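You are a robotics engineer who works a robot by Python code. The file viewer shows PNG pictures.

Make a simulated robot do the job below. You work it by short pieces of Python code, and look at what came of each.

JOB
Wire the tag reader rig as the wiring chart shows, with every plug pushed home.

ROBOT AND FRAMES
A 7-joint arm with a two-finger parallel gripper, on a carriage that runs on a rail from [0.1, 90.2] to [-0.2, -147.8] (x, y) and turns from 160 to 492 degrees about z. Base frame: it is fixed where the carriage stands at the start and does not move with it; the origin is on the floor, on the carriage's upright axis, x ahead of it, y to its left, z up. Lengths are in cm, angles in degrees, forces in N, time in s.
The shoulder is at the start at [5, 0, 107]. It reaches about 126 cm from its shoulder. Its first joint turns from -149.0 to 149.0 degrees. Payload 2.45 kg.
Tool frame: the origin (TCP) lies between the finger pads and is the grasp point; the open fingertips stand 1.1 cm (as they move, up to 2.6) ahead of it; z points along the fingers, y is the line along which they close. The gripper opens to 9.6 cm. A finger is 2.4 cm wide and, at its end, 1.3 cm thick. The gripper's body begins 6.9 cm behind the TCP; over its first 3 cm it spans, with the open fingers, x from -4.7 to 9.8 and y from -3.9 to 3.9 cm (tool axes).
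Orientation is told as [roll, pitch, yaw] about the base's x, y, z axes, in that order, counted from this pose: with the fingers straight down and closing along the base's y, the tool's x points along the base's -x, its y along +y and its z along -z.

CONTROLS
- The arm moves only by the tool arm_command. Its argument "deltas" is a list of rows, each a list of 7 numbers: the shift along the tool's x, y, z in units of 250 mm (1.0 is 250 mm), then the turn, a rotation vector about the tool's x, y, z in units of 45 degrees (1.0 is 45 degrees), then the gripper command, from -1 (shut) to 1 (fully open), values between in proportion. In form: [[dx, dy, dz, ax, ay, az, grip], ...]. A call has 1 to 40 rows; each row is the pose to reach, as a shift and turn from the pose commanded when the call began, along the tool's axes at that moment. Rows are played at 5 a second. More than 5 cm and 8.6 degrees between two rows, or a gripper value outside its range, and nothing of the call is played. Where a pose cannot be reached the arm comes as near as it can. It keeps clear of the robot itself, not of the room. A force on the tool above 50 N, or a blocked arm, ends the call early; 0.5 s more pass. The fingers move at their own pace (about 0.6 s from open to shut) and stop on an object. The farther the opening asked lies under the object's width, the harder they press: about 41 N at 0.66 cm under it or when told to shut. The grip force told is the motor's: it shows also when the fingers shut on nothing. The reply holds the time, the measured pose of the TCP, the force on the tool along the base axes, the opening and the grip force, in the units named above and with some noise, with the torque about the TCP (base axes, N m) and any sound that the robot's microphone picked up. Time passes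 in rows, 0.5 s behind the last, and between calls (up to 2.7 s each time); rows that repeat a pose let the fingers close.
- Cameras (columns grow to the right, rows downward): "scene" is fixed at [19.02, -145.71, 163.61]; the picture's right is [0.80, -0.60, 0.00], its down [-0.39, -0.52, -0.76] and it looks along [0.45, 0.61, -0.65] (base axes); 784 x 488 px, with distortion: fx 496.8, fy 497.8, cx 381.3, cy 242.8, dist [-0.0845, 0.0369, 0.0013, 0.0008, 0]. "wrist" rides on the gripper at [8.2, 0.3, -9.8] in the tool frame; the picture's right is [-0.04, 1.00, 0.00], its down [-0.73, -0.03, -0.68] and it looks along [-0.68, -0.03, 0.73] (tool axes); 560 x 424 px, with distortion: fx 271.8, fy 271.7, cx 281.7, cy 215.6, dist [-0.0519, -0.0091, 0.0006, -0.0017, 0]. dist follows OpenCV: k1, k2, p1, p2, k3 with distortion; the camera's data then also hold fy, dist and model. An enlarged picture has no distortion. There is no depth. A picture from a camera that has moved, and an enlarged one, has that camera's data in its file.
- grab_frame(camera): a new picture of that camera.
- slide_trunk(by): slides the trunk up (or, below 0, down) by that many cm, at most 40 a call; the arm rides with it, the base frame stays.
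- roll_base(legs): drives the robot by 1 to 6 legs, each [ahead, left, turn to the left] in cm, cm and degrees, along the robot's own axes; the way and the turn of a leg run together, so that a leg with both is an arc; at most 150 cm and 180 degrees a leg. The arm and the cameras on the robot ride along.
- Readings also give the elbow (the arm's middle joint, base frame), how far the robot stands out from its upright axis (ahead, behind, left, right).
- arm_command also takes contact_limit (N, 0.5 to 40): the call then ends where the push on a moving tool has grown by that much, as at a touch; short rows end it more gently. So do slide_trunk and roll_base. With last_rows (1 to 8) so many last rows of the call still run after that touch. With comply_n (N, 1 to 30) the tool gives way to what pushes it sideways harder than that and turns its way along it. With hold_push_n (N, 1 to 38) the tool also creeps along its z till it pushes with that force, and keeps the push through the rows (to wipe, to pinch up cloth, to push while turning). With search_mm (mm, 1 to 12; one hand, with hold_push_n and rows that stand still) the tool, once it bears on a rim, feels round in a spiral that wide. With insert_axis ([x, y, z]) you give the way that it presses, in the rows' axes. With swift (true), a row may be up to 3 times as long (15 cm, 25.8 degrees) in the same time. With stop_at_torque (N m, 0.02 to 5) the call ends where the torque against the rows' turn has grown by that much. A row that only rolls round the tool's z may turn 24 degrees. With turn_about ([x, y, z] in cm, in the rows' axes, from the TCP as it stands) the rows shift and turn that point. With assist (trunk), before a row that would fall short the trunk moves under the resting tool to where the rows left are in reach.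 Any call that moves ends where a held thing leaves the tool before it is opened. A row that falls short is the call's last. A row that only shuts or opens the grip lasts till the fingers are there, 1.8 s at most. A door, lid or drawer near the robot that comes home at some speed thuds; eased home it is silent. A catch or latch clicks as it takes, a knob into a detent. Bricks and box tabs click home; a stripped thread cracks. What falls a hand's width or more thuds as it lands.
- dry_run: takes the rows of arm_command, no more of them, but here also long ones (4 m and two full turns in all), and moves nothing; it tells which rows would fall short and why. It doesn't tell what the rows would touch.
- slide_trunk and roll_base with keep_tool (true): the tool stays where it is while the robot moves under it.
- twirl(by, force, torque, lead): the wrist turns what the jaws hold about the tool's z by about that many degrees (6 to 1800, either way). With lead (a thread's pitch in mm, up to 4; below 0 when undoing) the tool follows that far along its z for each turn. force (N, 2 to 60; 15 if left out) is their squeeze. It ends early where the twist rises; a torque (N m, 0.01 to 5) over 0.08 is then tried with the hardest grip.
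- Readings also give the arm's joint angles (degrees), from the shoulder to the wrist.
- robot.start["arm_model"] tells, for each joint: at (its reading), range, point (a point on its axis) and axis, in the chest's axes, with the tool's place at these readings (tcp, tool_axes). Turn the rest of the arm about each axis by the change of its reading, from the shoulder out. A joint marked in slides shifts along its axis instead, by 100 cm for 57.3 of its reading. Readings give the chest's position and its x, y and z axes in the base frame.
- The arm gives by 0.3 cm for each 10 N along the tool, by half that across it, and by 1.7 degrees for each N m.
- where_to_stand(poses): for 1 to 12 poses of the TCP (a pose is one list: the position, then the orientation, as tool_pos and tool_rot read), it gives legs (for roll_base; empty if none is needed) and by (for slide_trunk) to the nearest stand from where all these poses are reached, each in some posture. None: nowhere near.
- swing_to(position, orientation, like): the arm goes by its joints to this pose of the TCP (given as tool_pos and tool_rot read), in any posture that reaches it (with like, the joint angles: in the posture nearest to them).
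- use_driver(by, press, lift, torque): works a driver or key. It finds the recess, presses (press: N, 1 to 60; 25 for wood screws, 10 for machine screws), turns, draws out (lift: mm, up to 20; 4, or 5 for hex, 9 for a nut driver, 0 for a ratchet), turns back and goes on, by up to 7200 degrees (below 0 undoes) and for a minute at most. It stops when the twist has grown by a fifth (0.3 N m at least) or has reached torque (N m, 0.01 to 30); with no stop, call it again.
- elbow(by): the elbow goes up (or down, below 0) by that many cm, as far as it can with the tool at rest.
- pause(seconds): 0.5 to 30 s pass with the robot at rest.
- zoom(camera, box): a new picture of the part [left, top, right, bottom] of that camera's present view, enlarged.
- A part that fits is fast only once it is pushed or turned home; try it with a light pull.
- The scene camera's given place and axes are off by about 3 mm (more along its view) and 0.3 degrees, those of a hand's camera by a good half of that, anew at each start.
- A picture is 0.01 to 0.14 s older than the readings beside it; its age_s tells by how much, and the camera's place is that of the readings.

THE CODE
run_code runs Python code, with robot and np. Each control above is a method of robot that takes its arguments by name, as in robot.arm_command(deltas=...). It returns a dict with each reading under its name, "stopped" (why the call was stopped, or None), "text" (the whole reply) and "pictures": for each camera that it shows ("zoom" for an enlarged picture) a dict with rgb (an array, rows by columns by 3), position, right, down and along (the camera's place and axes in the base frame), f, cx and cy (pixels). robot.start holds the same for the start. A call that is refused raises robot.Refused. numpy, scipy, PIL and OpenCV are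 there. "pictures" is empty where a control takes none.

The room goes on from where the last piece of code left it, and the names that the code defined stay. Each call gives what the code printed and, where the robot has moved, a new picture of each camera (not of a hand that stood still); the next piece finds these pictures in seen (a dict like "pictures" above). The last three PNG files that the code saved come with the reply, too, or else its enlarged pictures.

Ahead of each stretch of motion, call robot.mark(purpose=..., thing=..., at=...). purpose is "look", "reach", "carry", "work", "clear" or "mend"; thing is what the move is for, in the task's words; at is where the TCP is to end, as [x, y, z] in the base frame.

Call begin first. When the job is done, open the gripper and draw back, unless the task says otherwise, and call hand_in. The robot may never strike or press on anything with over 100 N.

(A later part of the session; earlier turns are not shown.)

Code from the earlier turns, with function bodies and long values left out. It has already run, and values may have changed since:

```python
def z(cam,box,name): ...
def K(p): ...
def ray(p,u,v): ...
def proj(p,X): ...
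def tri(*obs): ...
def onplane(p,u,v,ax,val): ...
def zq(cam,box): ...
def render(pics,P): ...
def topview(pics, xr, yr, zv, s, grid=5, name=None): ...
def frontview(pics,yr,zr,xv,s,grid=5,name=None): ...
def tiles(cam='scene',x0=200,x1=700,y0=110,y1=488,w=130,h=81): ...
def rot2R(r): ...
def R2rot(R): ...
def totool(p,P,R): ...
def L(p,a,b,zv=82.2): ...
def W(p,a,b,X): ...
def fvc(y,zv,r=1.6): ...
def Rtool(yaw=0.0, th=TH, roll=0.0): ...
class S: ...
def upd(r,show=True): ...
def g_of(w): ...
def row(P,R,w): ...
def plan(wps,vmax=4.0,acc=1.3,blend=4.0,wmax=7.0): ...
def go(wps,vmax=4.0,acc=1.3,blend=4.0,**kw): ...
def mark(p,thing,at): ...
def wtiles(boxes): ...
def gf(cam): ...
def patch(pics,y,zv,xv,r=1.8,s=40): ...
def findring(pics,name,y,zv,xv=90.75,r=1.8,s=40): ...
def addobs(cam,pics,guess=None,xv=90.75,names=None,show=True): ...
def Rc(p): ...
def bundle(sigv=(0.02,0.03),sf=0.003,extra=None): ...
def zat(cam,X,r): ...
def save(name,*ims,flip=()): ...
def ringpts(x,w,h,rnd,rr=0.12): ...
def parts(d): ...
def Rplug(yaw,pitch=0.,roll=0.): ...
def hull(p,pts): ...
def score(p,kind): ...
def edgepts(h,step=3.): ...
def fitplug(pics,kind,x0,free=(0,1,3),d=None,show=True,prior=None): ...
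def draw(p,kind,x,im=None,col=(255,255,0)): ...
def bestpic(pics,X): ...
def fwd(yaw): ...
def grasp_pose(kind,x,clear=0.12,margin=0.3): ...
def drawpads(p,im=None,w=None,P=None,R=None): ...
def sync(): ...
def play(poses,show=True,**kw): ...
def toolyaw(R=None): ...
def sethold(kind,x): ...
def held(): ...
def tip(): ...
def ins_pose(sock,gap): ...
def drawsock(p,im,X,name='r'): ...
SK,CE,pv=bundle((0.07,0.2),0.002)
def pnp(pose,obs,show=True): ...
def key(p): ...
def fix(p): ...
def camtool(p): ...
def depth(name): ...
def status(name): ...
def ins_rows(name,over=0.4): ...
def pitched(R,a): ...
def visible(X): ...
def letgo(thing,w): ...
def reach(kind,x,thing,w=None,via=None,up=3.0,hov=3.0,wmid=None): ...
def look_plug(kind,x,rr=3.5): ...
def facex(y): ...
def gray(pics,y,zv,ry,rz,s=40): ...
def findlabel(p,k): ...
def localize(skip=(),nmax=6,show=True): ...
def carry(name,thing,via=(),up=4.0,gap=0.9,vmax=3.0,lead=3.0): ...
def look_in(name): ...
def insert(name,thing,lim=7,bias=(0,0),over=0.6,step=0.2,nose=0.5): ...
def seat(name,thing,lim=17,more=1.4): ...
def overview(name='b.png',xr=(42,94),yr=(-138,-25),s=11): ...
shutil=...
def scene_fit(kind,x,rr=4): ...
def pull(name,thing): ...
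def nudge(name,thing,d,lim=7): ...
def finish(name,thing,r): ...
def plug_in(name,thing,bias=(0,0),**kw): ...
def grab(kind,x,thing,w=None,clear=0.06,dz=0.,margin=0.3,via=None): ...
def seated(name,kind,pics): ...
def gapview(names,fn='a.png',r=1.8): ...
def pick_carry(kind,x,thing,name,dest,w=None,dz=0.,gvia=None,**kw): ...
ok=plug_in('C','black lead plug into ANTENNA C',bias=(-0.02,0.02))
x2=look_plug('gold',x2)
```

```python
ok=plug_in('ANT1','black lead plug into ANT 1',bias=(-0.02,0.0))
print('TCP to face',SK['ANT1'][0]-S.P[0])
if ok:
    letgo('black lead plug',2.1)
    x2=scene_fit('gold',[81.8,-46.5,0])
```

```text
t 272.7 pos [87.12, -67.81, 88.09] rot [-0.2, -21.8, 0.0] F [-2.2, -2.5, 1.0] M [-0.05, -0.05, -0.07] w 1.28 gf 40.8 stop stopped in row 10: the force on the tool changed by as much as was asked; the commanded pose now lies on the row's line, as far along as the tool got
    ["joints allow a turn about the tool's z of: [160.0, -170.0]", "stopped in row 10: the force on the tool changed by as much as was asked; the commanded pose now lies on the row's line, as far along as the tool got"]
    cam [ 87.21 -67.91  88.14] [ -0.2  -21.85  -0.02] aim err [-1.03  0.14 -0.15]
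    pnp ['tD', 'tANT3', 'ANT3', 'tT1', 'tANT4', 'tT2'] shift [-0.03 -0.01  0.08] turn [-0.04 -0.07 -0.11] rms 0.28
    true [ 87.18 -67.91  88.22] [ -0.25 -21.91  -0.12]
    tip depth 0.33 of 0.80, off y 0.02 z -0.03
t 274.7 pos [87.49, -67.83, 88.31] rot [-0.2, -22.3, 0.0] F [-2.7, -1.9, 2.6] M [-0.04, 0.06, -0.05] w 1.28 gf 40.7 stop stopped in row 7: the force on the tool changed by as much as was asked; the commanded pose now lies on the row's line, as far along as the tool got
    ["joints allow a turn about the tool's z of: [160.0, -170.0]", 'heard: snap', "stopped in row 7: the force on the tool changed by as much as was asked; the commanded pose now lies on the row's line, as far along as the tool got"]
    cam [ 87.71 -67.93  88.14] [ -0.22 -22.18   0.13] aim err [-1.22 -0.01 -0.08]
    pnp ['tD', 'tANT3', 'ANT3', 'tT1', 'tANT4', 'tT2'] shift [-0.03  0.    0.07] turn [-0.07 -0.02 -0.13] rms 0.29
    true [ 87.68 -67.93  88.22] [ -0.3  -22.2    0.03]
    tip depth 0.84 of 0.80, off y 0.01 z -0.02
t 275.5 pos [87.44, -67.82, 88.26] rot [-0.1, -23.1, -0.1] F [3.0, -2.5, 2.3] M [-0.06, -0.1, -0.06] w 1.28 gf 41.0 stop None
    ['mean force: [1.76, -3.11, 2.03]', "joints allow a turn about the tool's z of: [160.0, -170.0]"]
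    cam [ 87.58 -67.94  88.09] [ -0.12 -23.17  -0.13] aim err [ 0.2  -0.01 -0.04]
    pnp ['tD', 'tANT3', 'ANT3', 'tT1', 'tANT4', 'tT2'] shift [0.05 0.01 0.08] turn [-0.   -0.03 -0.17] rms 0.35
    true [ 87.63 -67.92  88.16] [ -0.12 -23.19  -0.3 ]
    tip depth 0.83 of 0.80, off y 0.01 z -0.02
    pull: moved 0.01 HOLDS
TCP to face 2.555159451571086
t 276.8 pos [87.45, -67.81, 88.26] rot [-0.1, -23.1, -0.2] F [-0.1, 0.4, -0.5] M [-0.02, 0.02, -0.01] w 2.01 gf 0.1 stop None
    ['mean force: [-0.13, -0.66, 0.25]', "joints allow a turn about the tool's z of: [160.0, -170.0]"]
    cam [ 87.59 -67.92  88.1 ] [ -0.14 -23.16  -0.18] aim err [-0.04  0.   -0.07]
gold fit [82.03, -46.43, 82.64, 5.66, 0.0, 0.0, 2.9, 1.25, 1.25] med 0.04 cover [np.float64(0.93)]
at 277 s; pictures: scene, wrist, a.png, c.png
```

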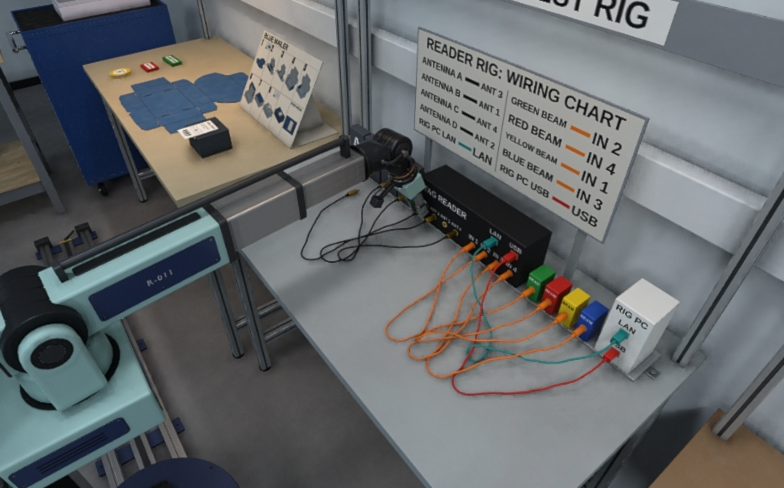

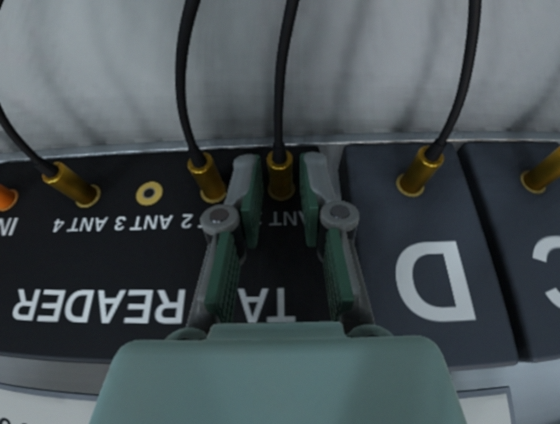

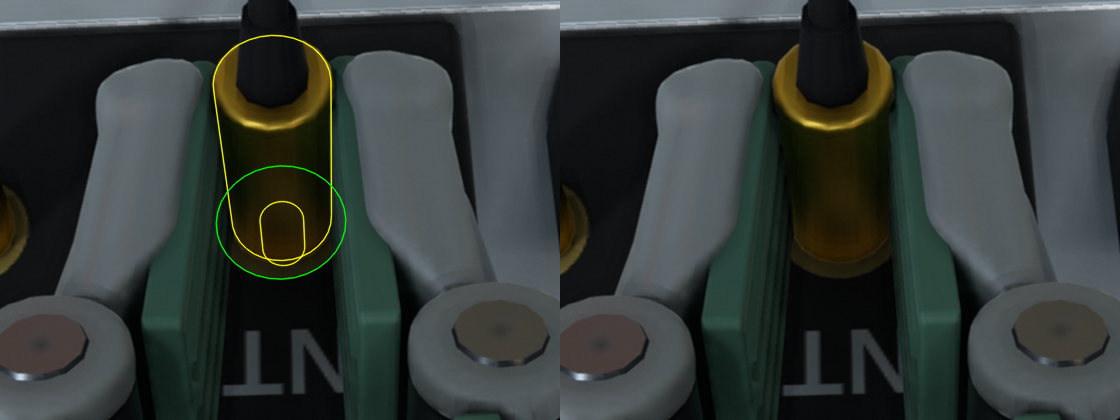

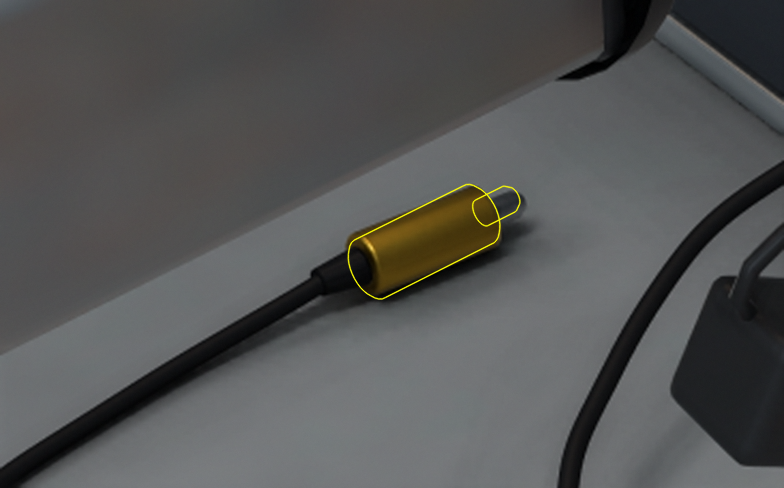

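```python
x2[3]=2
reach('gold',x2,'black lead plug',w=2.3,up=3.5,via=[[84,-60,91.6],[82,-49,90.8]])
x2=look_plug('gold',x2);xw=fitplug([S.h],'gold',x2,free=(0,1,2,3,4))
```

```text
t 279.5 pos [80.91, -46.56, 88.27] rot [0.4, -21.8, 2.1] F [-0.6, -0.5, -0.4] M [-0.01, -0.02, 0.0] w 2.24 gf 0.0 stop None
    ["joints allow a turn about the tool's z of: [150.0, -190.0]"]
    cam [ 80.85 -46.43  88.  ] [  0.34 -21.84   2.14] aim err [-0.25  0.03 -0.03]
    pnp ['A', 'tA', 'tD'] shift [ 0.12 -0.06  0.18] turn [ 0.01 -0.02 -0.1 ] rms 0.76
    true [ 80.96 -46.49  88.18] [  0.35 -21.86   2.03]
gold fit [82.0, -46.38, 82.64, 0.19, 0.0, 0.0, 2.9, 1.25, 1.25] med 0.012 cover [np.float64(0.9)]
gold fit [82.01, -46.39, 82.62, -0.5, 0.0, 0.0, 2.9, 1.25, 1.25] med 0.003 cover [np.float64(0.9)]
gold fit [82.01, -46.39, 82.62, -0.85, 0.08, 0.0, 2.9, 1.25, 1.25] med 0.004 cover [np.float64(0.91)]
at 279 s; pictures: scene, wrist, a.png
```

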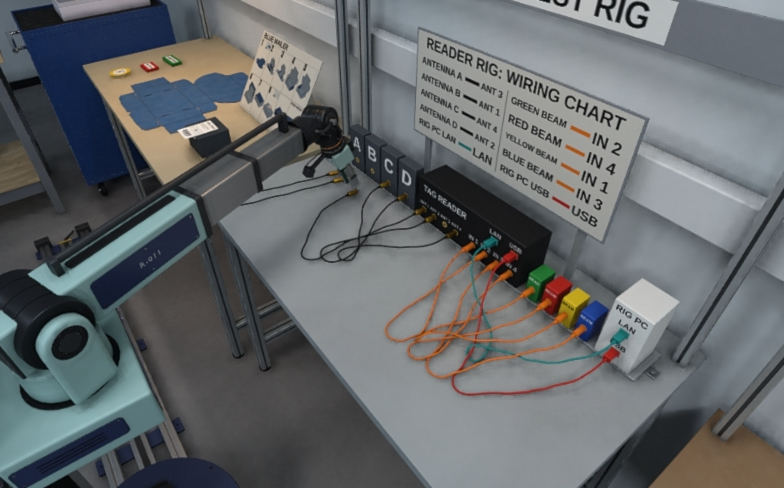

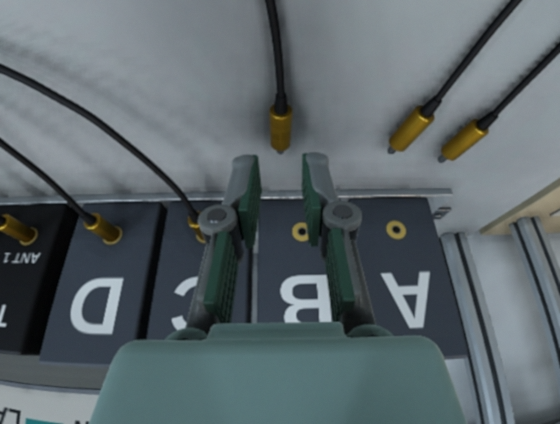

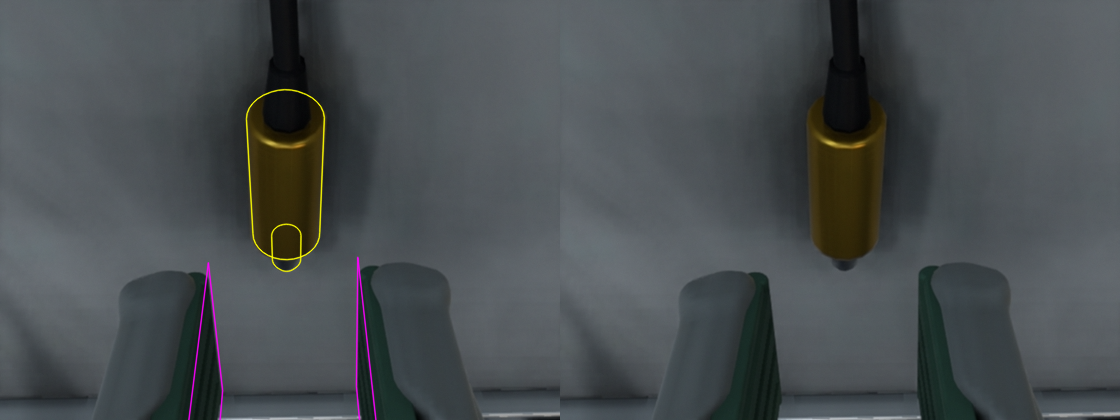

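```python
x2[3]=-0.5
pick_carry('gold',x2,'black lead plug','B','ANTENNA B',up=2.8,lead=1.8,vmax=2.0)
```

```text
t 281.5 pos [80.68, -46.23, 85.01] rot [-0.2, -21.9, -0.1] F [-0.8, 0.0, -0.4] M [-0.01, -0.01, -0.01] w 2.24 gf 0.1 stop None
    ["joints allow a turn about the tool's z of: [140.0, -190.0]"]
    cam [ 80.67 -46.29  85.01] [ -0.33 -21.95   0.01] aim err [-0.19  0.09 -0.02]
t 282.3 pos [80.69, -46.22, 85.01] rot [-0.2, -21.9, -0.1] F [0.4, 0.3, -0.1] M [0.02, -0.01, -0.01] w 1.27 gf 41.2 stop None
    ['mean force: [-0.21, 0.1, 0.15]', "joints allow a turn about the tool's z of: [140.0, -190.0]"]
    cam [ 80.68 -46.28  85.01] [ -0.32 -21.96   0.  ] aim err [0. 0. 0.]
    pnp ['A', 'tANT1'] shift [ 0.06 -0.03 -0.03] turn [0.06 0.03 0.01] rms 0.05
    true [ 80.74 -46.31  84.98] [ -0.26 -21.93  -0.01]
gold fit [82.03, -46.36, 82.64, -0.11, 0.0, 0.0, 2.9, 1.25, 1.25] med 0.008 cover [np.float64(0.86)]
in hand [-0.32 -0.03  2.65] [-0.   -0.07  0.24]
t 284.1 pos [85.68, -44.68, 88.55] rot [-0.2, -21.8, -0.1] F [0.0, -1.2, 0.2] M [0.01, -0.02, 0.02] w 1.27 gf 40.6 stop None
    ["joints allow a turn about the tool's z of: [140.0, -190.0]"]
    cam [ 85.81 -44.63  88.23] [ -0.34 -21.86  -0.13] aim err [-0.01  0.03 -0.11]
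    pnp ['tA', 'A', 'tC', 'tD'] shift [0.02 0.05 0.13] turn [0.06 0.03 0.01] rms 0.70
    true [ 85.84 -44.58  88.36] [ -0.27 -21.82  -0.15]
    tip depth -0.89 of 0.80, off y 0.07 z 0.02
at 284 s; pictures: scene, wrist, b.png, a.png
```

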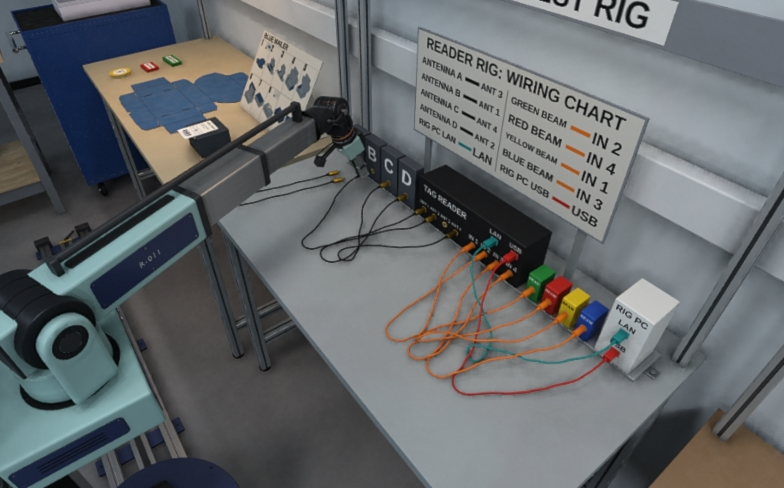

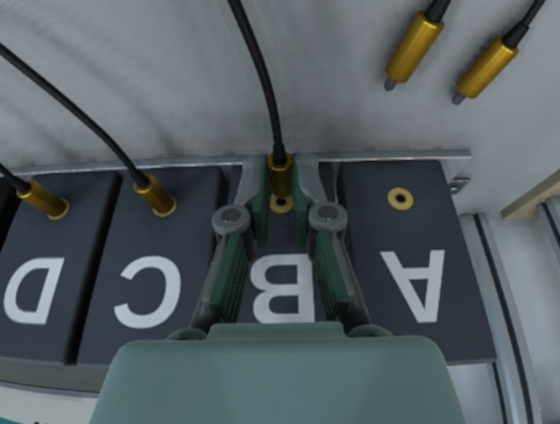

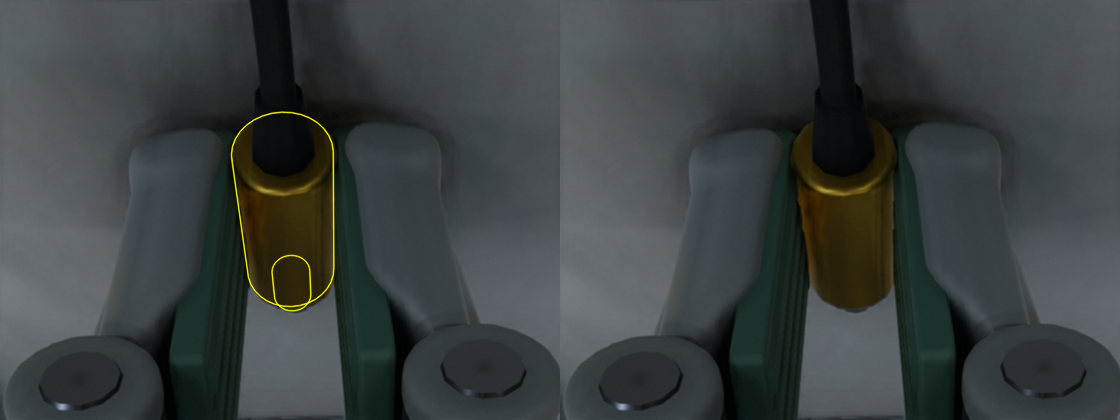

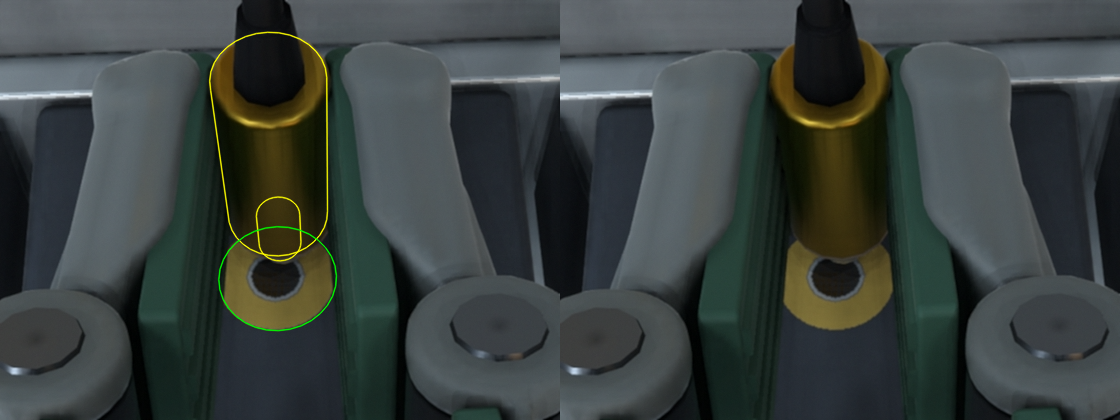

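```python
ok=plug_in('B','black lead plug into ANTENNA B',lim=16,over=1.3,nose=0.7,bias=(-0.04,-0.03))
print('TCP to face',SK['B'][0]-S.P[0])
if ok:
    shutil.copy('a.png','b.png')
    letgo('black lead plug',2.2)
    x1=np.array([82.25,-38.4,82.64,-14,0,0])
    reach('gold',x1,'black lead plug',w=2.2,up=3.2,via=[[83,-39.5,90.3]])
    x1=look_plug('gold',x1);xw=fitplug([S.h],'gold',x1,free=(0,1,2,3,4));T=overview('c.png')
```

```text
t 287.6 pos [87.53, -44.83, 88.22] rot [0.2, -22.5, -0.4] F [-4.2, 2.3, 1.6] M [0.05, 0.08, 0.04] w 1.27 gf 40.8 stop stopped in row 14: the force on the tool changed by as much as was asked; the commanded pose now lies on the row's line, as far along as the tool got
    ["joints allow a turn about the tool's z of: [140.0, -190.0]", 'heard: snap', "stopped in row 14: the force on the tool changed by as much as was asked; the commanded pose now lies on the row's line, as far along as the tool got"]
    cam [ 87.56 -44.71  88.22] [  0.12 -22.53  -0.35] aim err [-1.26 -0.02 -0.09]
    pnp ['tA', 'tC', 'A'] shift [ 0.04 -0.04  0.08] turn [-0.02  0.04 -0.03] rms 0.78
    true [ 87.6  -44.75  88.3 ] [  0.1  -22.49  -0.37]
    tip depth 0.90 of 0.80, off y -0.08 z -0.00
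t 288.6 pos [87.5, -44.83, 88.18] rot [0.2, -23.3, -0.4] F [5.6, 1.3, 4.4] M [0.02, -0.25, 0.03] w 1.27 gf 40.8 stop None
    ['mean force: [4.98, 2.09, 3.37]', "joints allow a turn about the tool's z of: [140.0, -190.0]"]
    cam [ 87.48 -44.81  88.18] [  0.13 -23.23  -0.32] aim err [ 0.25 -0.07 -0.01]
    pnp ['tC', 'tA', 'A'] shift [0.1  0.06 0.08] turn [-0.02  0.03 -0.01] rms 0.89
    true [ 87.58 -44.76  88.26] [  0.1  -23.19  -0.32]
    tip depth 0.91 of 0.80, off y -0.09 z 0.00
    pull: moved -0.00 HOLDS
TCP to face 2.68274852488733
t 289.5 pos [87.49, -44.83, 88.18] rot [0.2, -23.1, -0.3] F [0.1, -0.2, -0.6] M [0.04, 0.01, 0.0] w 2.15 gf 0.1 stop None
    ['mean force: [0.02, 0.27, 0.22]', "joints allow a turn about the tool's z of: [140.0, -190.0]"]
    cam [ 87.48 -44.82  88.17] [  0.13 -23.24  -0.3 ] aim err [-0.1  -0.06 -0.09]
t 291.4 pos [81.15, -38.02, 88.08] rot [-0.3, -21.3, -13.8] F [0.8, -0.1, -0.9] M [-0.05, 0.04, 0.02] w 2.15 gf 0.1 stop None
    ["joints allow a turn about the tool's z of: [120.0, -210.0]"]
    cam [ 81.17 -38.12  88.01] [ -0.38 -21.45 -13.82] aim err [-0.17  0.05 -0.02]
    pnp ['tC', 'tD', 'tANT1'] shift [0.07 0.06 0.11] turn [ 0.01  0.01 -0.08] rms 0.71
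    true [ 81.25 -38.06  88.12] [ -0.37 -21.43 -13.91]
gold fit [82.19, -38.38, 82.64, -13.75, 0.0, 0.0, 2.9, 1.25, 1.25] med 0.004 cover [np.float64(0.9)]
gold fit [82.18, -38.38, 82.65, -13.6, 0.0, 0.0, 2.9, 1.25, 1.25] med 0.004 cover [np.float64(0.9)]
gold fit [82.18, -38.38, 82.65, -13.63, -0.06, 0.0, 2.9, 1.25, 1.25] med 0.004 cover [np.float64(0.9)]
at 291 s; pictures: scene, wrist, b.png, a.png, c.png
```

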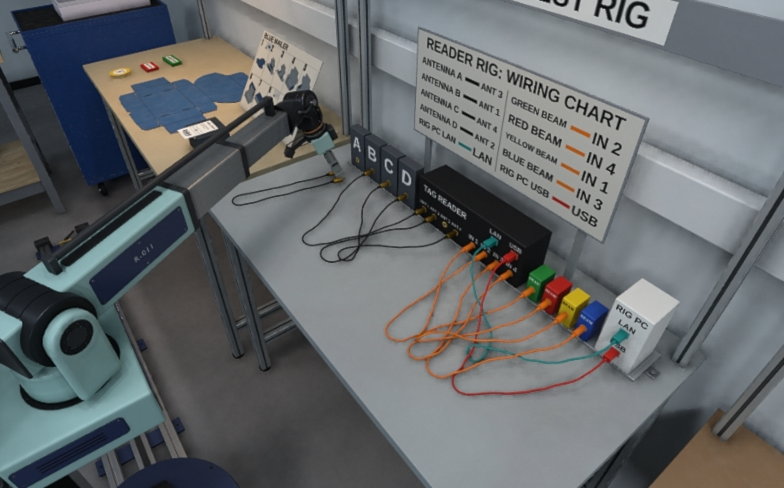

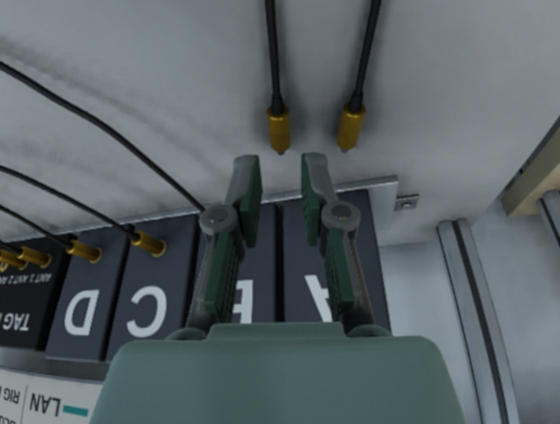

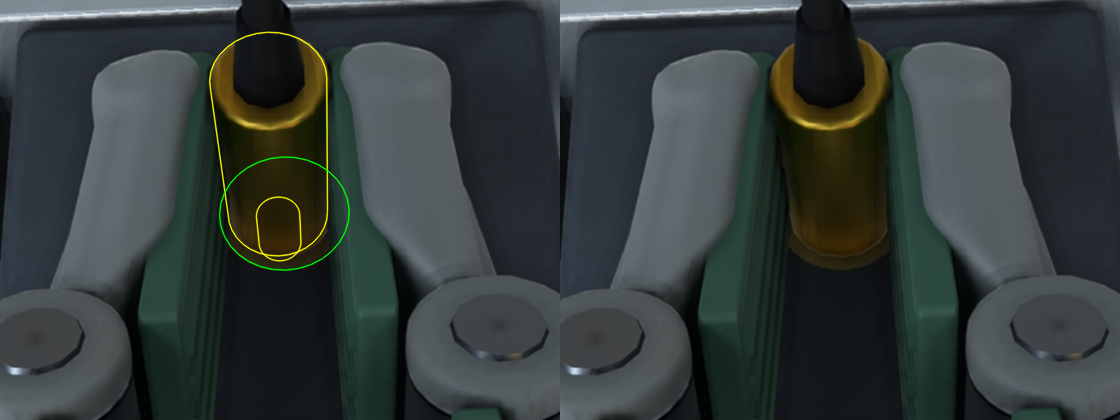

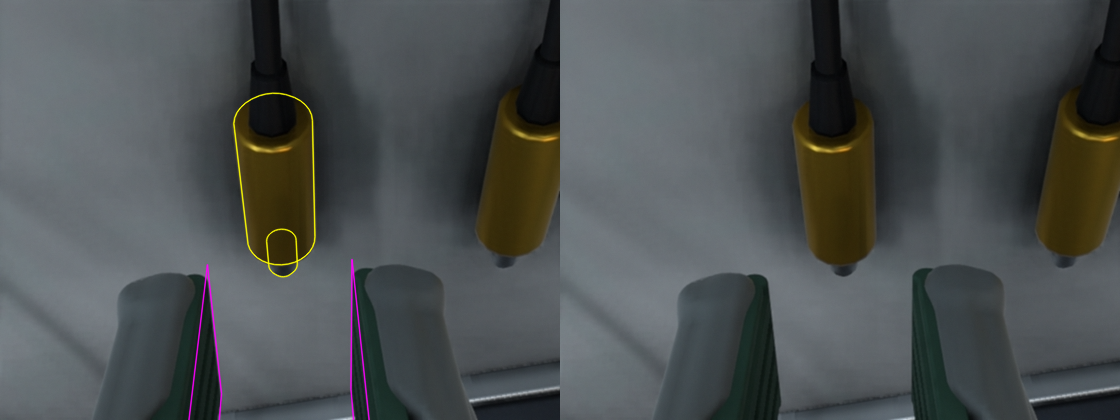

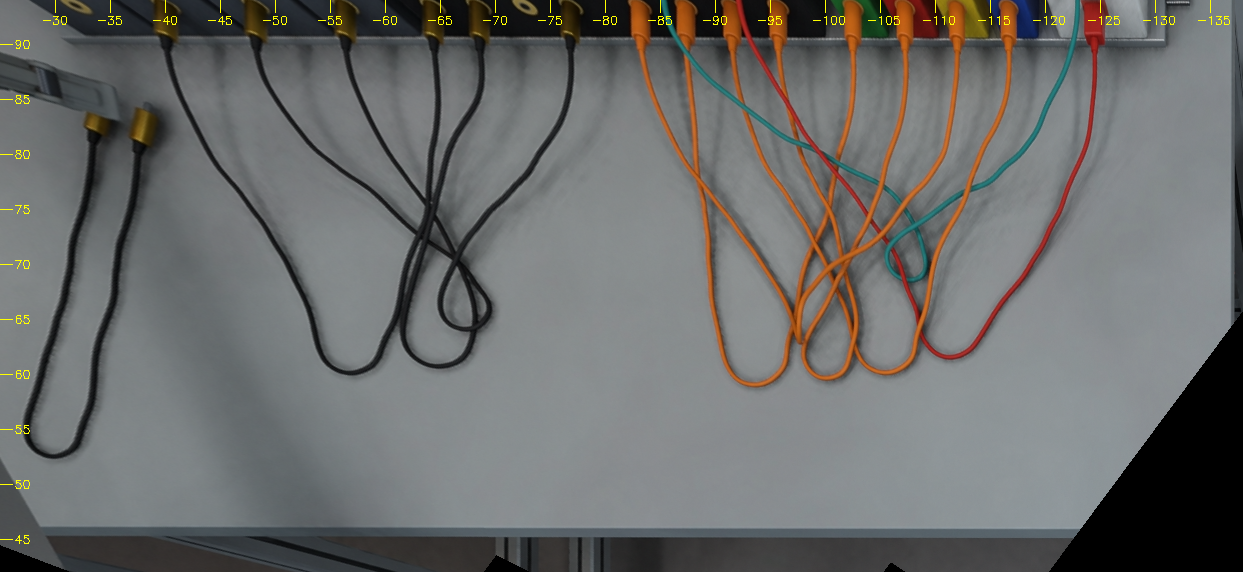

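```python
pick_carry('gold',x1,'black lead plug','ANT3','ANT 3',up=6,lead=1.2,via=[[79.5,-50,94],[80.5,-68,95],[84.4,-75.6,91.5]],vmax=3.0)
T=overview('c.png')
```

```text
t 293.3 pos [80.95, -38.16, 85.09] rot [0.0, -22.0, -13.9] F [-0.6, -0.5, -0.6] M [0.0, -0.03, 0.01] w 2.15 gf 0.1 stop None
    ["joints allow a turn about the tool's z of: [120.0, -210.0]"]
    cam [ 80.94 -38.15  85.06] [ -0.08 -22.08 -13.89] aim err [-0.15 -0.04  0.03]
t 293.9 pos [80.95, -38.16, 85.08] rot [0.0, -22.0, -13.9] F [-0.1, 0.2, -0.6] M [0.0, 0.01, -0.01] w 1.29 gf 41.0 stop None
    ['mean force: [-0.1, 0.33, -0.23]', "joints allow a turn about the tool's z of: [120.0, -210.0]"]
    cam [ 80.94 -38.15  85.05] [ -0.08 -22.08 -13.89] aim err [-0.   -0.   -0.01]
    pnp ['tANT1'] shift [ 0.03  0.02 -0.01] turn [0.01 0.01 0.09] rms 0.03
    true [ 80.97 -38.13  85.04] [ -0.07 -22.07 -13.81]
gold fit [82.18, -38.45, 82.64, -13.84, 0.0, 0.0, 2.9, 1.25, 1.25] med 0.013 cover [np.float64(0.86)]
in hand [-0.25 -0.02  2.7 ] [-0.    0.07  0.06]
t 298.6 pos [85.72, -76.04, 88.24] rot [0.2, -22.0, -0.3] F [0.2, -0.3, 0.2] M [0.02, -0.04, 0.0] w 1.29 gf 40.3 stop None
    ["joints allow a turn about the tool's z of: [170.0, -170.0]"]
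    cam [ 85.7  -76.01  88.06] [ -0.   -21.95   0.03] aim err [-0.07 -0.08 -0.34]
    pnp ['tANT1', 'tT0', 'tIN1', 'tIN2'] shift [ 0.1  -0.1   0.12] turn [ 0.17 -0.03 -0.22] rms 0.37
    true [ 85.79 -76.1   88.18] [  0.18 -21.98  -0.26]
    tip depth -0.88 of 0.80, off y -0.16 z -0.23
at 299 s; pictures: scene, wrist, b.png, a.png, c.png
```

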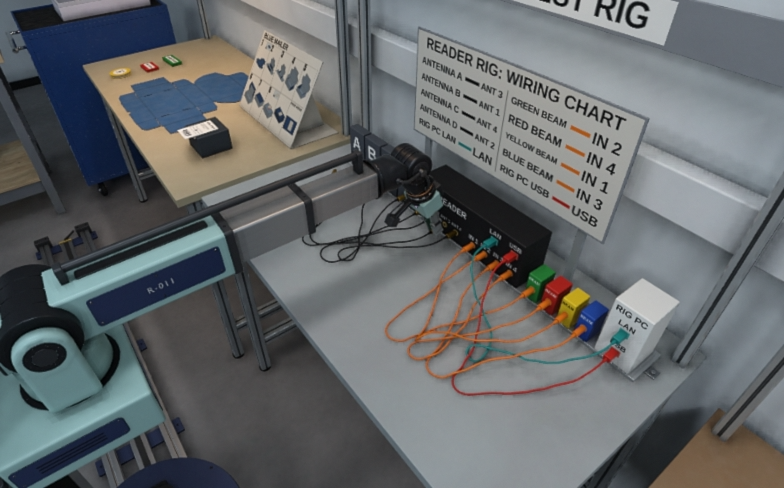

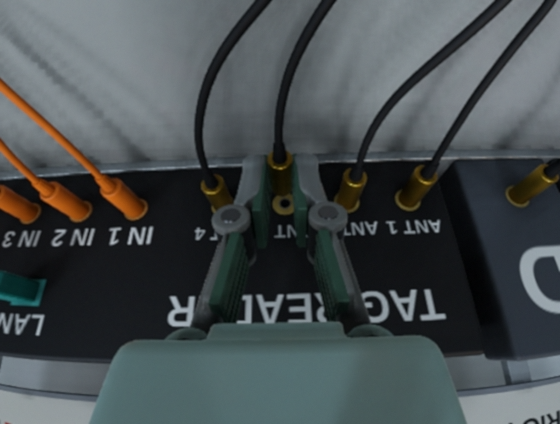

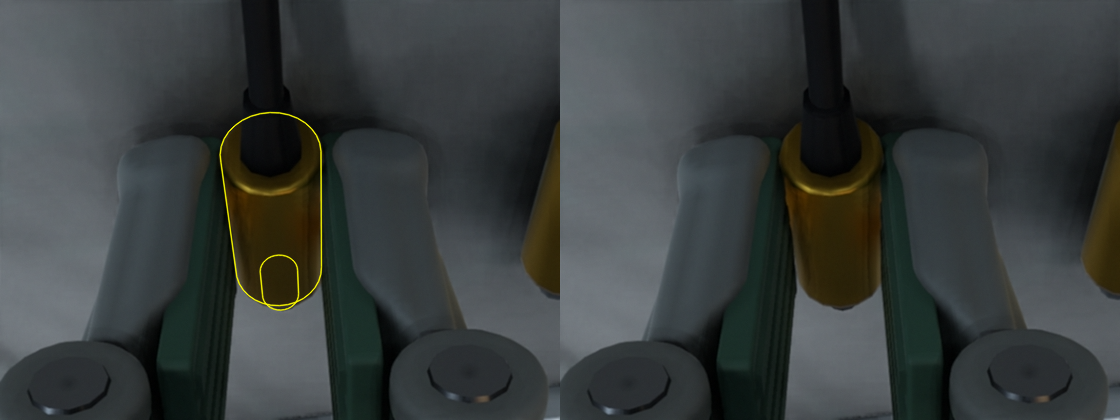

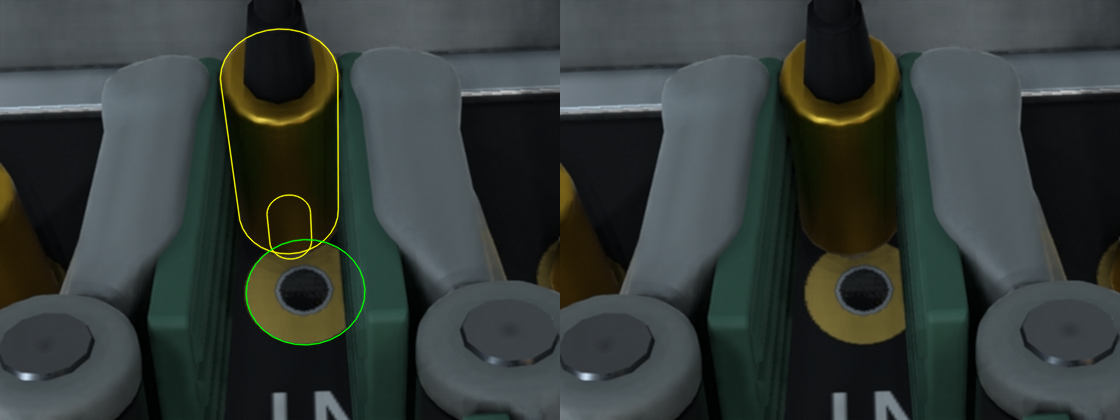

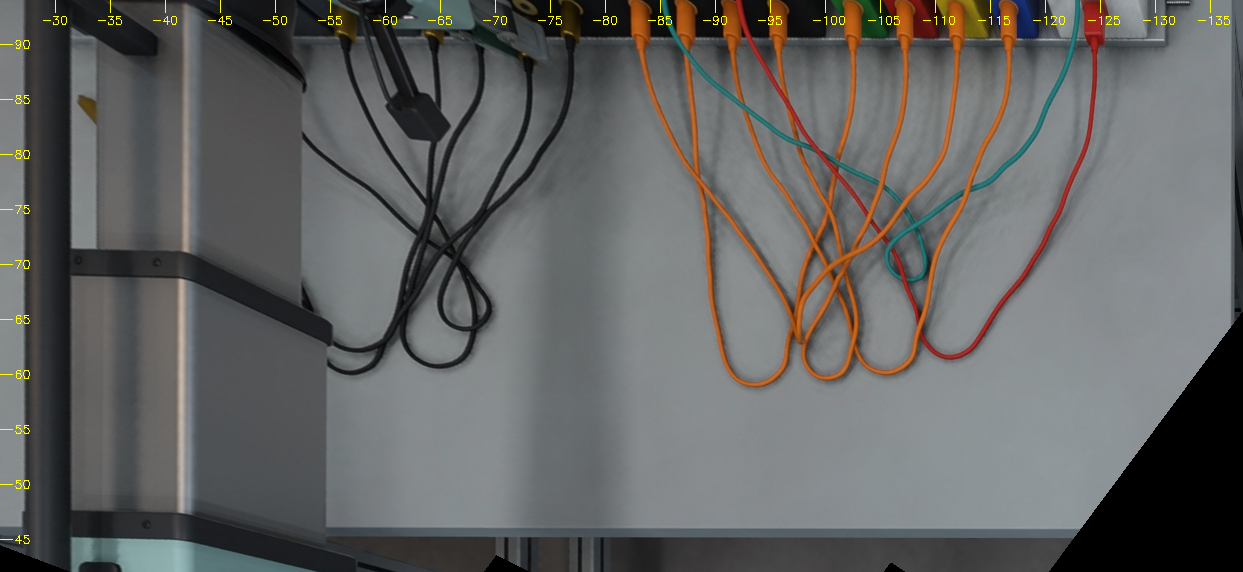

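```python
ok=plug_in('ANT3','black lead plug into ANT 3',bias=(-0.02,-0.01))
print('TCP to face',SK['ANT3'][0]-S.P[0])
if ok:
    letgo('black lead plug',2.0)
    pK=zat('scene',np.array([83,-35,82.7]),6);save('b.png',pK)
```

```text
t 301.0 pos [87.0, -75.97, 88.36] rot [-0.3, -21.8, -0.1] F [1.3, -0.3, -0.2] M [-0.01, -0.05, -0.01] w 1.29 gf 41.1 stop stopped in row 10: the force on the tool changed by as much as was asked; the commanded pose now lies on the row's line, as far along as the tool got
    ["joints allow a turn about the tool's z of: [170.0, -170.0]", "stopped in row 10: the force on the tool changed by as much as was asked; the commanded pose now lies on the row's line, as far along as the tool got"]
    cam [ 87.04 -75.83  88.34] [ -0.23 -21.83  -0.06] aim err [-1.03  0.17  0.02]
    pnp ['tT0', 'tANT1', 'tIN1', 'tIN2'] shift [ 0.03 -0.11  0.05] turn [-0.08  0.   -0.03] rms 0.31
    true [ 87.08 -75.94  88.39] [ -0.32 -21.83  -0.06]
    tip depth 0.40 of 0.80, off y -0.02 z -0.02
t 303.0 pos [87.55, -75.93, 88.36] rot [-0.3, -22.2, -0.2] F [-2.2, -0.2, 2.2] M [-0.01, 0.08, 0.0] w 1.29 gf 41.1 stop stopped in row 7: the force on the tool changed by as much as was asked; the commanded pose now lies on the row's line, as far along as the tool got
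    ["joints allow a turn about the tool's z of: [170.0, -170.0]", 'heard: snap', "stopped in row 7: the force on the tool changed by as much as was asked; the commanded pose now lies on the row's line, as far along as the tool got"]
    cam [ 87.47 -75.84  88.2 ] [ -0.43 -22.15  -0.12] aim err [-1.35  0.11 -0.19]
    pnp ['tANT1', 'tT0', 'tIN1', 'tIN2'] shift [ 0.06 -0.09  0.17] turn [ 0.06 -0.03 -0.09] rms 0.38
    true [ 87.53 -75.93  88.37] [ -0.36 -22.17  -0.23]
    tip depth 0.87 of 0.80, off y -0.02 z -0.02
t 303.8 pos [87.5, -75.94, 88.31] rot [-0.2, -23.1, -0.1] F [3.6, -0.3, 1.3] M [-0.04, -0.1, -0.01] w 1.29 gf 41.1 stop None
    ['mean force: [2.38, -0.33, 2.03]', "joints allow a turn about the tool's z of: [170.0, -170.0]"]
    cam [ 87.34 -75.91  88.13] [ -0.28 -23.28  -0.09] aim err [ 0.08  0.02 -0.16]
    pnp ['tANT1', 'tT0', 'tIN1', 'tIN2'] shift [ 0.13 -0.04  0.18] turn [ 0.06 -0.02 -0.12] rms 0.35
    true [ 87.47 -75.95  88.31] [ -0.22 -23.3   -0.24]
    tip depth 0.85 of 0.80, off y -0.03 z -0.01
    pull: moved 0.01 HOLDS
TCP to face 2.688989037623955
t 304.8 pos [87.36, -75.91, 88.31] rot [-0.1, -23.4, -0.2] F [-0.1, 0.1, 0.5] M [-0.01, 0.01, -0.01] w 1.97 gf 0.1 stop None
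    ['mean force: [0.04, 0.22, 0.06]', "joints allow a turn about the tool's z of: [170.0, -170.0]"]
    cam [ 87.33 -75.9   88.13] [ -0.27 -23.31  -0.09] aim err [-0.14  0.04 -0.18]
at 305 s; pictures: scene, wrist, a.png, b.png
```

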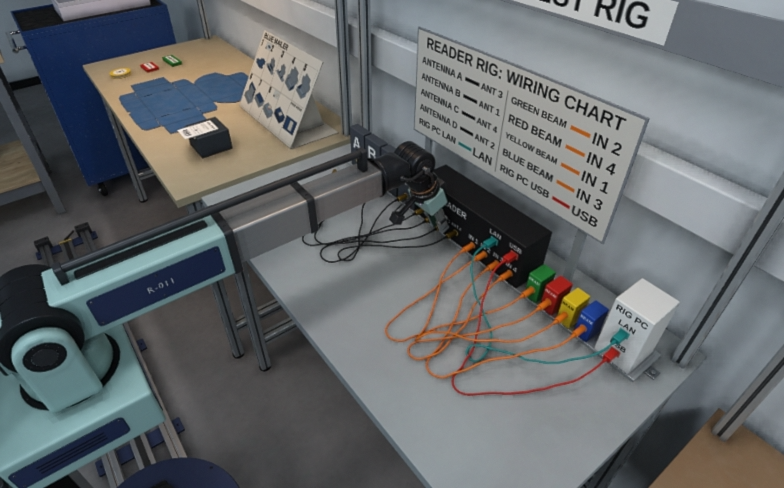

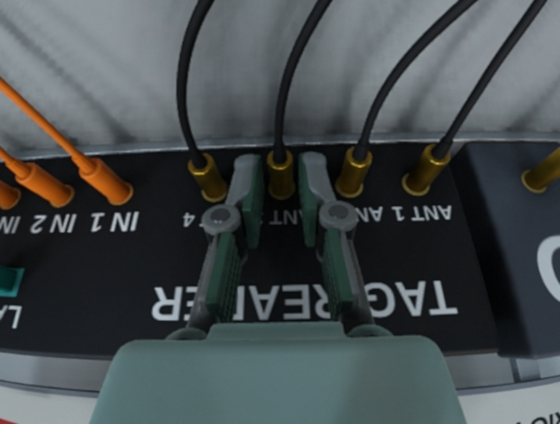

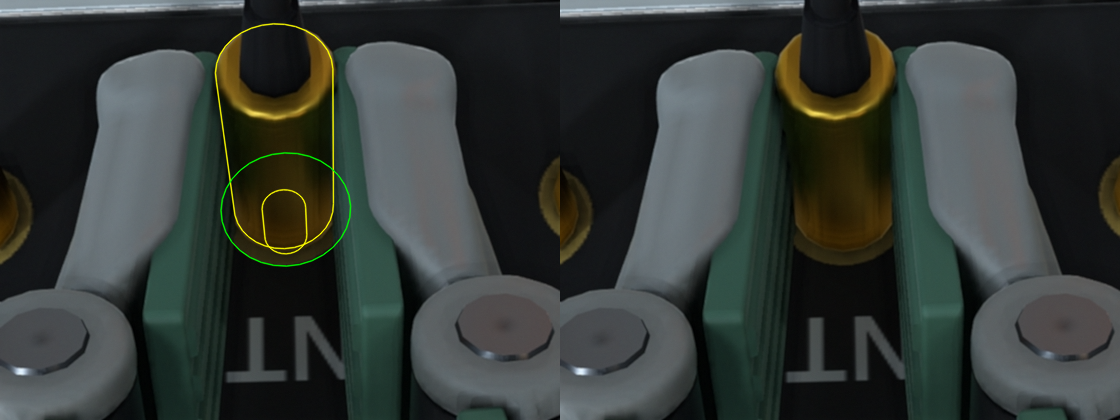

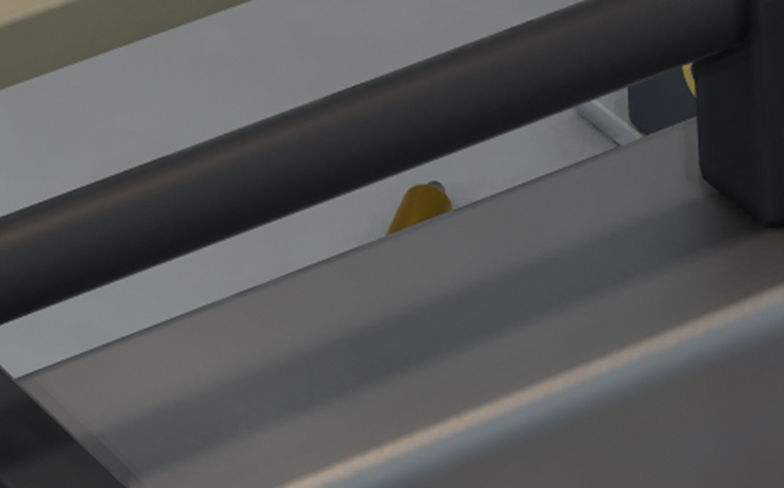

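```python
A=onplane(pK,436,190,2,82.64);e0=onplane(pK,408,192,2,82.64);e1=onplane(pK,387,234,2,82.64);yw=np.degrees(np.arctan2(*(e0-e1)[[1,0]]));c=A-fwd(yw)*2.05;print(A,yw,c)
x0=np.r_[c,yw,0,0]
reach('gold',x0,'black lead plug',w=2.3,up=3.5,via=[[83,-68,92],[82.3,-42,91.5]],hov=3.3)
x0=look_plug('gold',x0);xw=fitplug([S.h],'gold',x0,free=(0,1,2,3,4));T=overview('c.png')
```

```text
[ 84.86 -32.9   82.64] 42.46702274547063 [ 83.34 -34.28  82.64]
t 309.3 pos [82.38, -34.89, 88.48] rot [0.3, -21.9, 42.3] F [-0.1, -0.2, 0.1] M [0.02, 0.02, 0.02] w 2.24 gf 0.0 stop None
    ["joints allow a turn about the tool's z of: [190.0, -150.0]"]
    cam [ 82.5  -34.88  88.5 ] [  0.26 -21.99  42.43] aim err [-0.15  0.03  0.17]
    pnp ['tA', 'A'] shift [ 0.07 -0.13  0.06] turn [ 0.05 -0.01 -0.05] rms 0.19
    true [ 82.56 -35.01  88.56] [  0.29 -22.03  42.37]
gold fit [83.31, -34.3, 82.64, 42.67, 0.0, 0.0, 2.9, 1.25, 1.25] med 0.006 cover [np.float64(0.91)]
gold fit [83.32, -34.29, 82.63, 42.87, 0.0, 0.0, 2.9, 1.25, 1.25] med 0.004 cover [np.float64(0.92)]
gold fit [83.33, -34.28, 82.61, 43.34, 0.38, 0.0, 2.9, 1.25, 1.25] med 0.003 cover [np.float64(0.92)]
at 309 s; pictures: scene, wrist, a.png, c.png
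```

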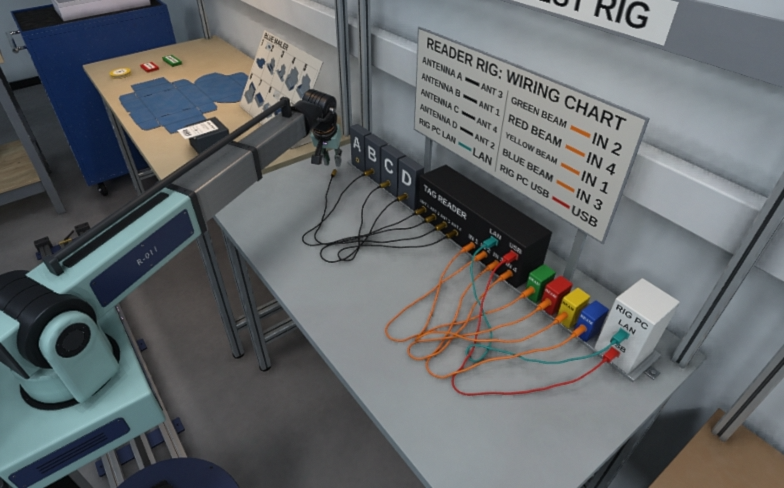

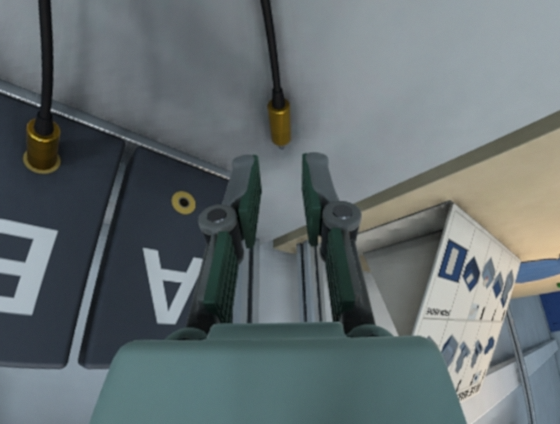

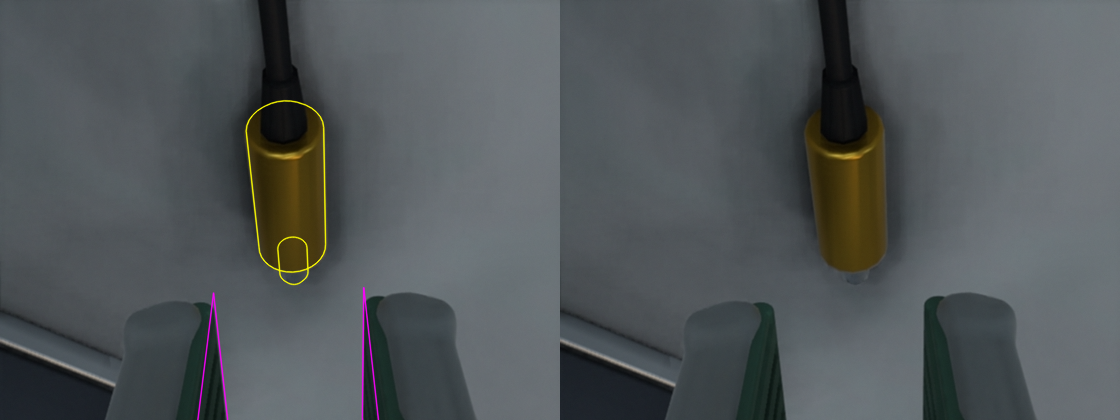

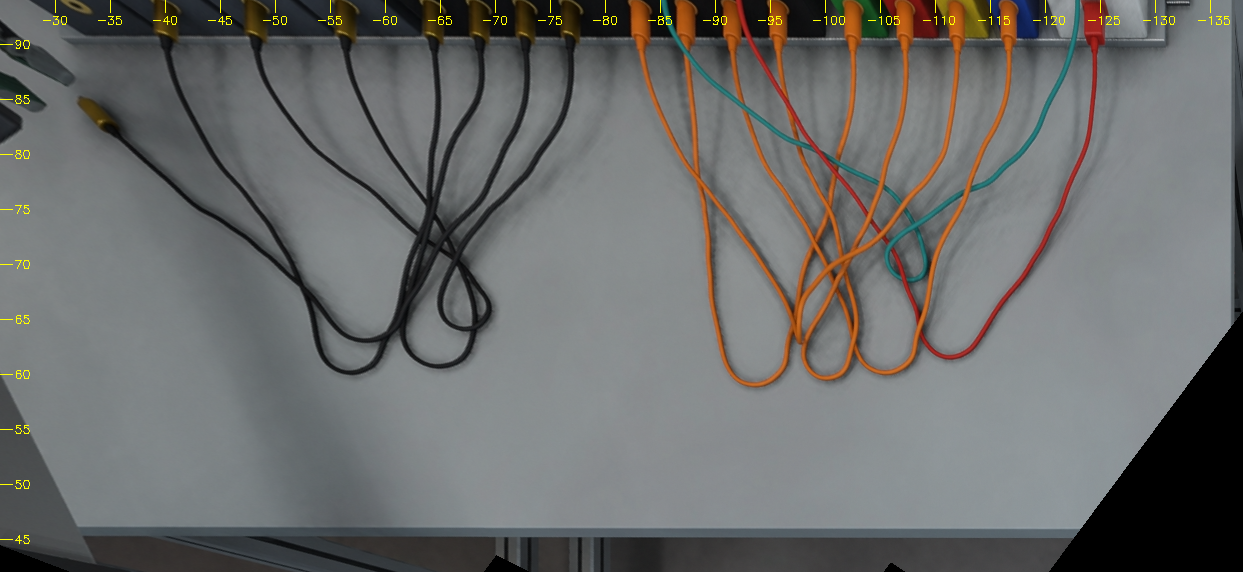

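```python
x0[3]=43
pick_carry('gold',x0,'black lead plug','A','ANTENNA A',up=3.0,lead=1.8,vmax=2.2)
```

```text
t 311.4 pos [82.41, -35.05, 85.07] rot [0.3, -21.4, 43.0] F [-0.5, -0.7, 0.7] M [-0.01, 0.0, -0.05] w 2.24 gf 0.1 stop None
    ["joints allow a turn about the tool's z of: [190.0, -150.0]"]
    cam [ 82.42 -34.96  84.83] [  0.17 -21.52  43.  ] aim err [-0.06  0.11 -0.2 ]
t 312.2 pos [82.41, -35.05, 85.06] rot [0.3, -21.4, 43.0] F [-1.0, 0.3, 0.2] M [0.0, 0.01, 0.01] w 1.29 gf 40.9 stop None
    ['mean force: [0.09, 0.06, 0.16]', "joints allow a turn about the tool's z of: [190.0, -150.0]"]
    cam [ 82.42 -34.96  84.82] [  0.16 -21.52  43.01] aim err [ 0.    0.   -0.01]
    pnp ['A'] shift [ 0.18 -0.18  0.23] turn [-0.01 -0.08 -0.06] rms 0.20
    true [ 82.59 -35.15  85.05] [  0.09 -21.57  42.97]
gold fit [83.39, -34.43, 82.64, 43.01, 0.0, 0.0, 2.9, 1.25, 1.25] med 0.009 cover [np.float64(0.86)]
in hand [-0.11 -0.02  2.63] [ 0.   -0.43 -0.09]
t 314.9 pos [85.91, -36.55, 88.47] rot [0.1, -21.4, -0.1] F [-0.8, 0.5, 0.9] M [0.01, 0.02, 0.03] w 1.33 gf 40.8 stop None
    ["joints allow a turn about the tool's z of: [140.0, -200.0]"]
    cam [ 85.81 -36.63  88.5 ] [  0.08 -21.62  -0.12] aim err [-0.26  0.24  0.1 ]
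    pnp ['tB', 'tC'] shift [ 0.05  0.04 -0.04] turn [0.01 0.02 0.09] rms 0.08
    true [ 85.86 -36.59  88.46] [  0.09 -21.6   -0.03]
    tip depth -1.11 of 0.80, off y 0.29 z 0.06
at 315 s; pictures: scene, wrist, b.png, a.png
```

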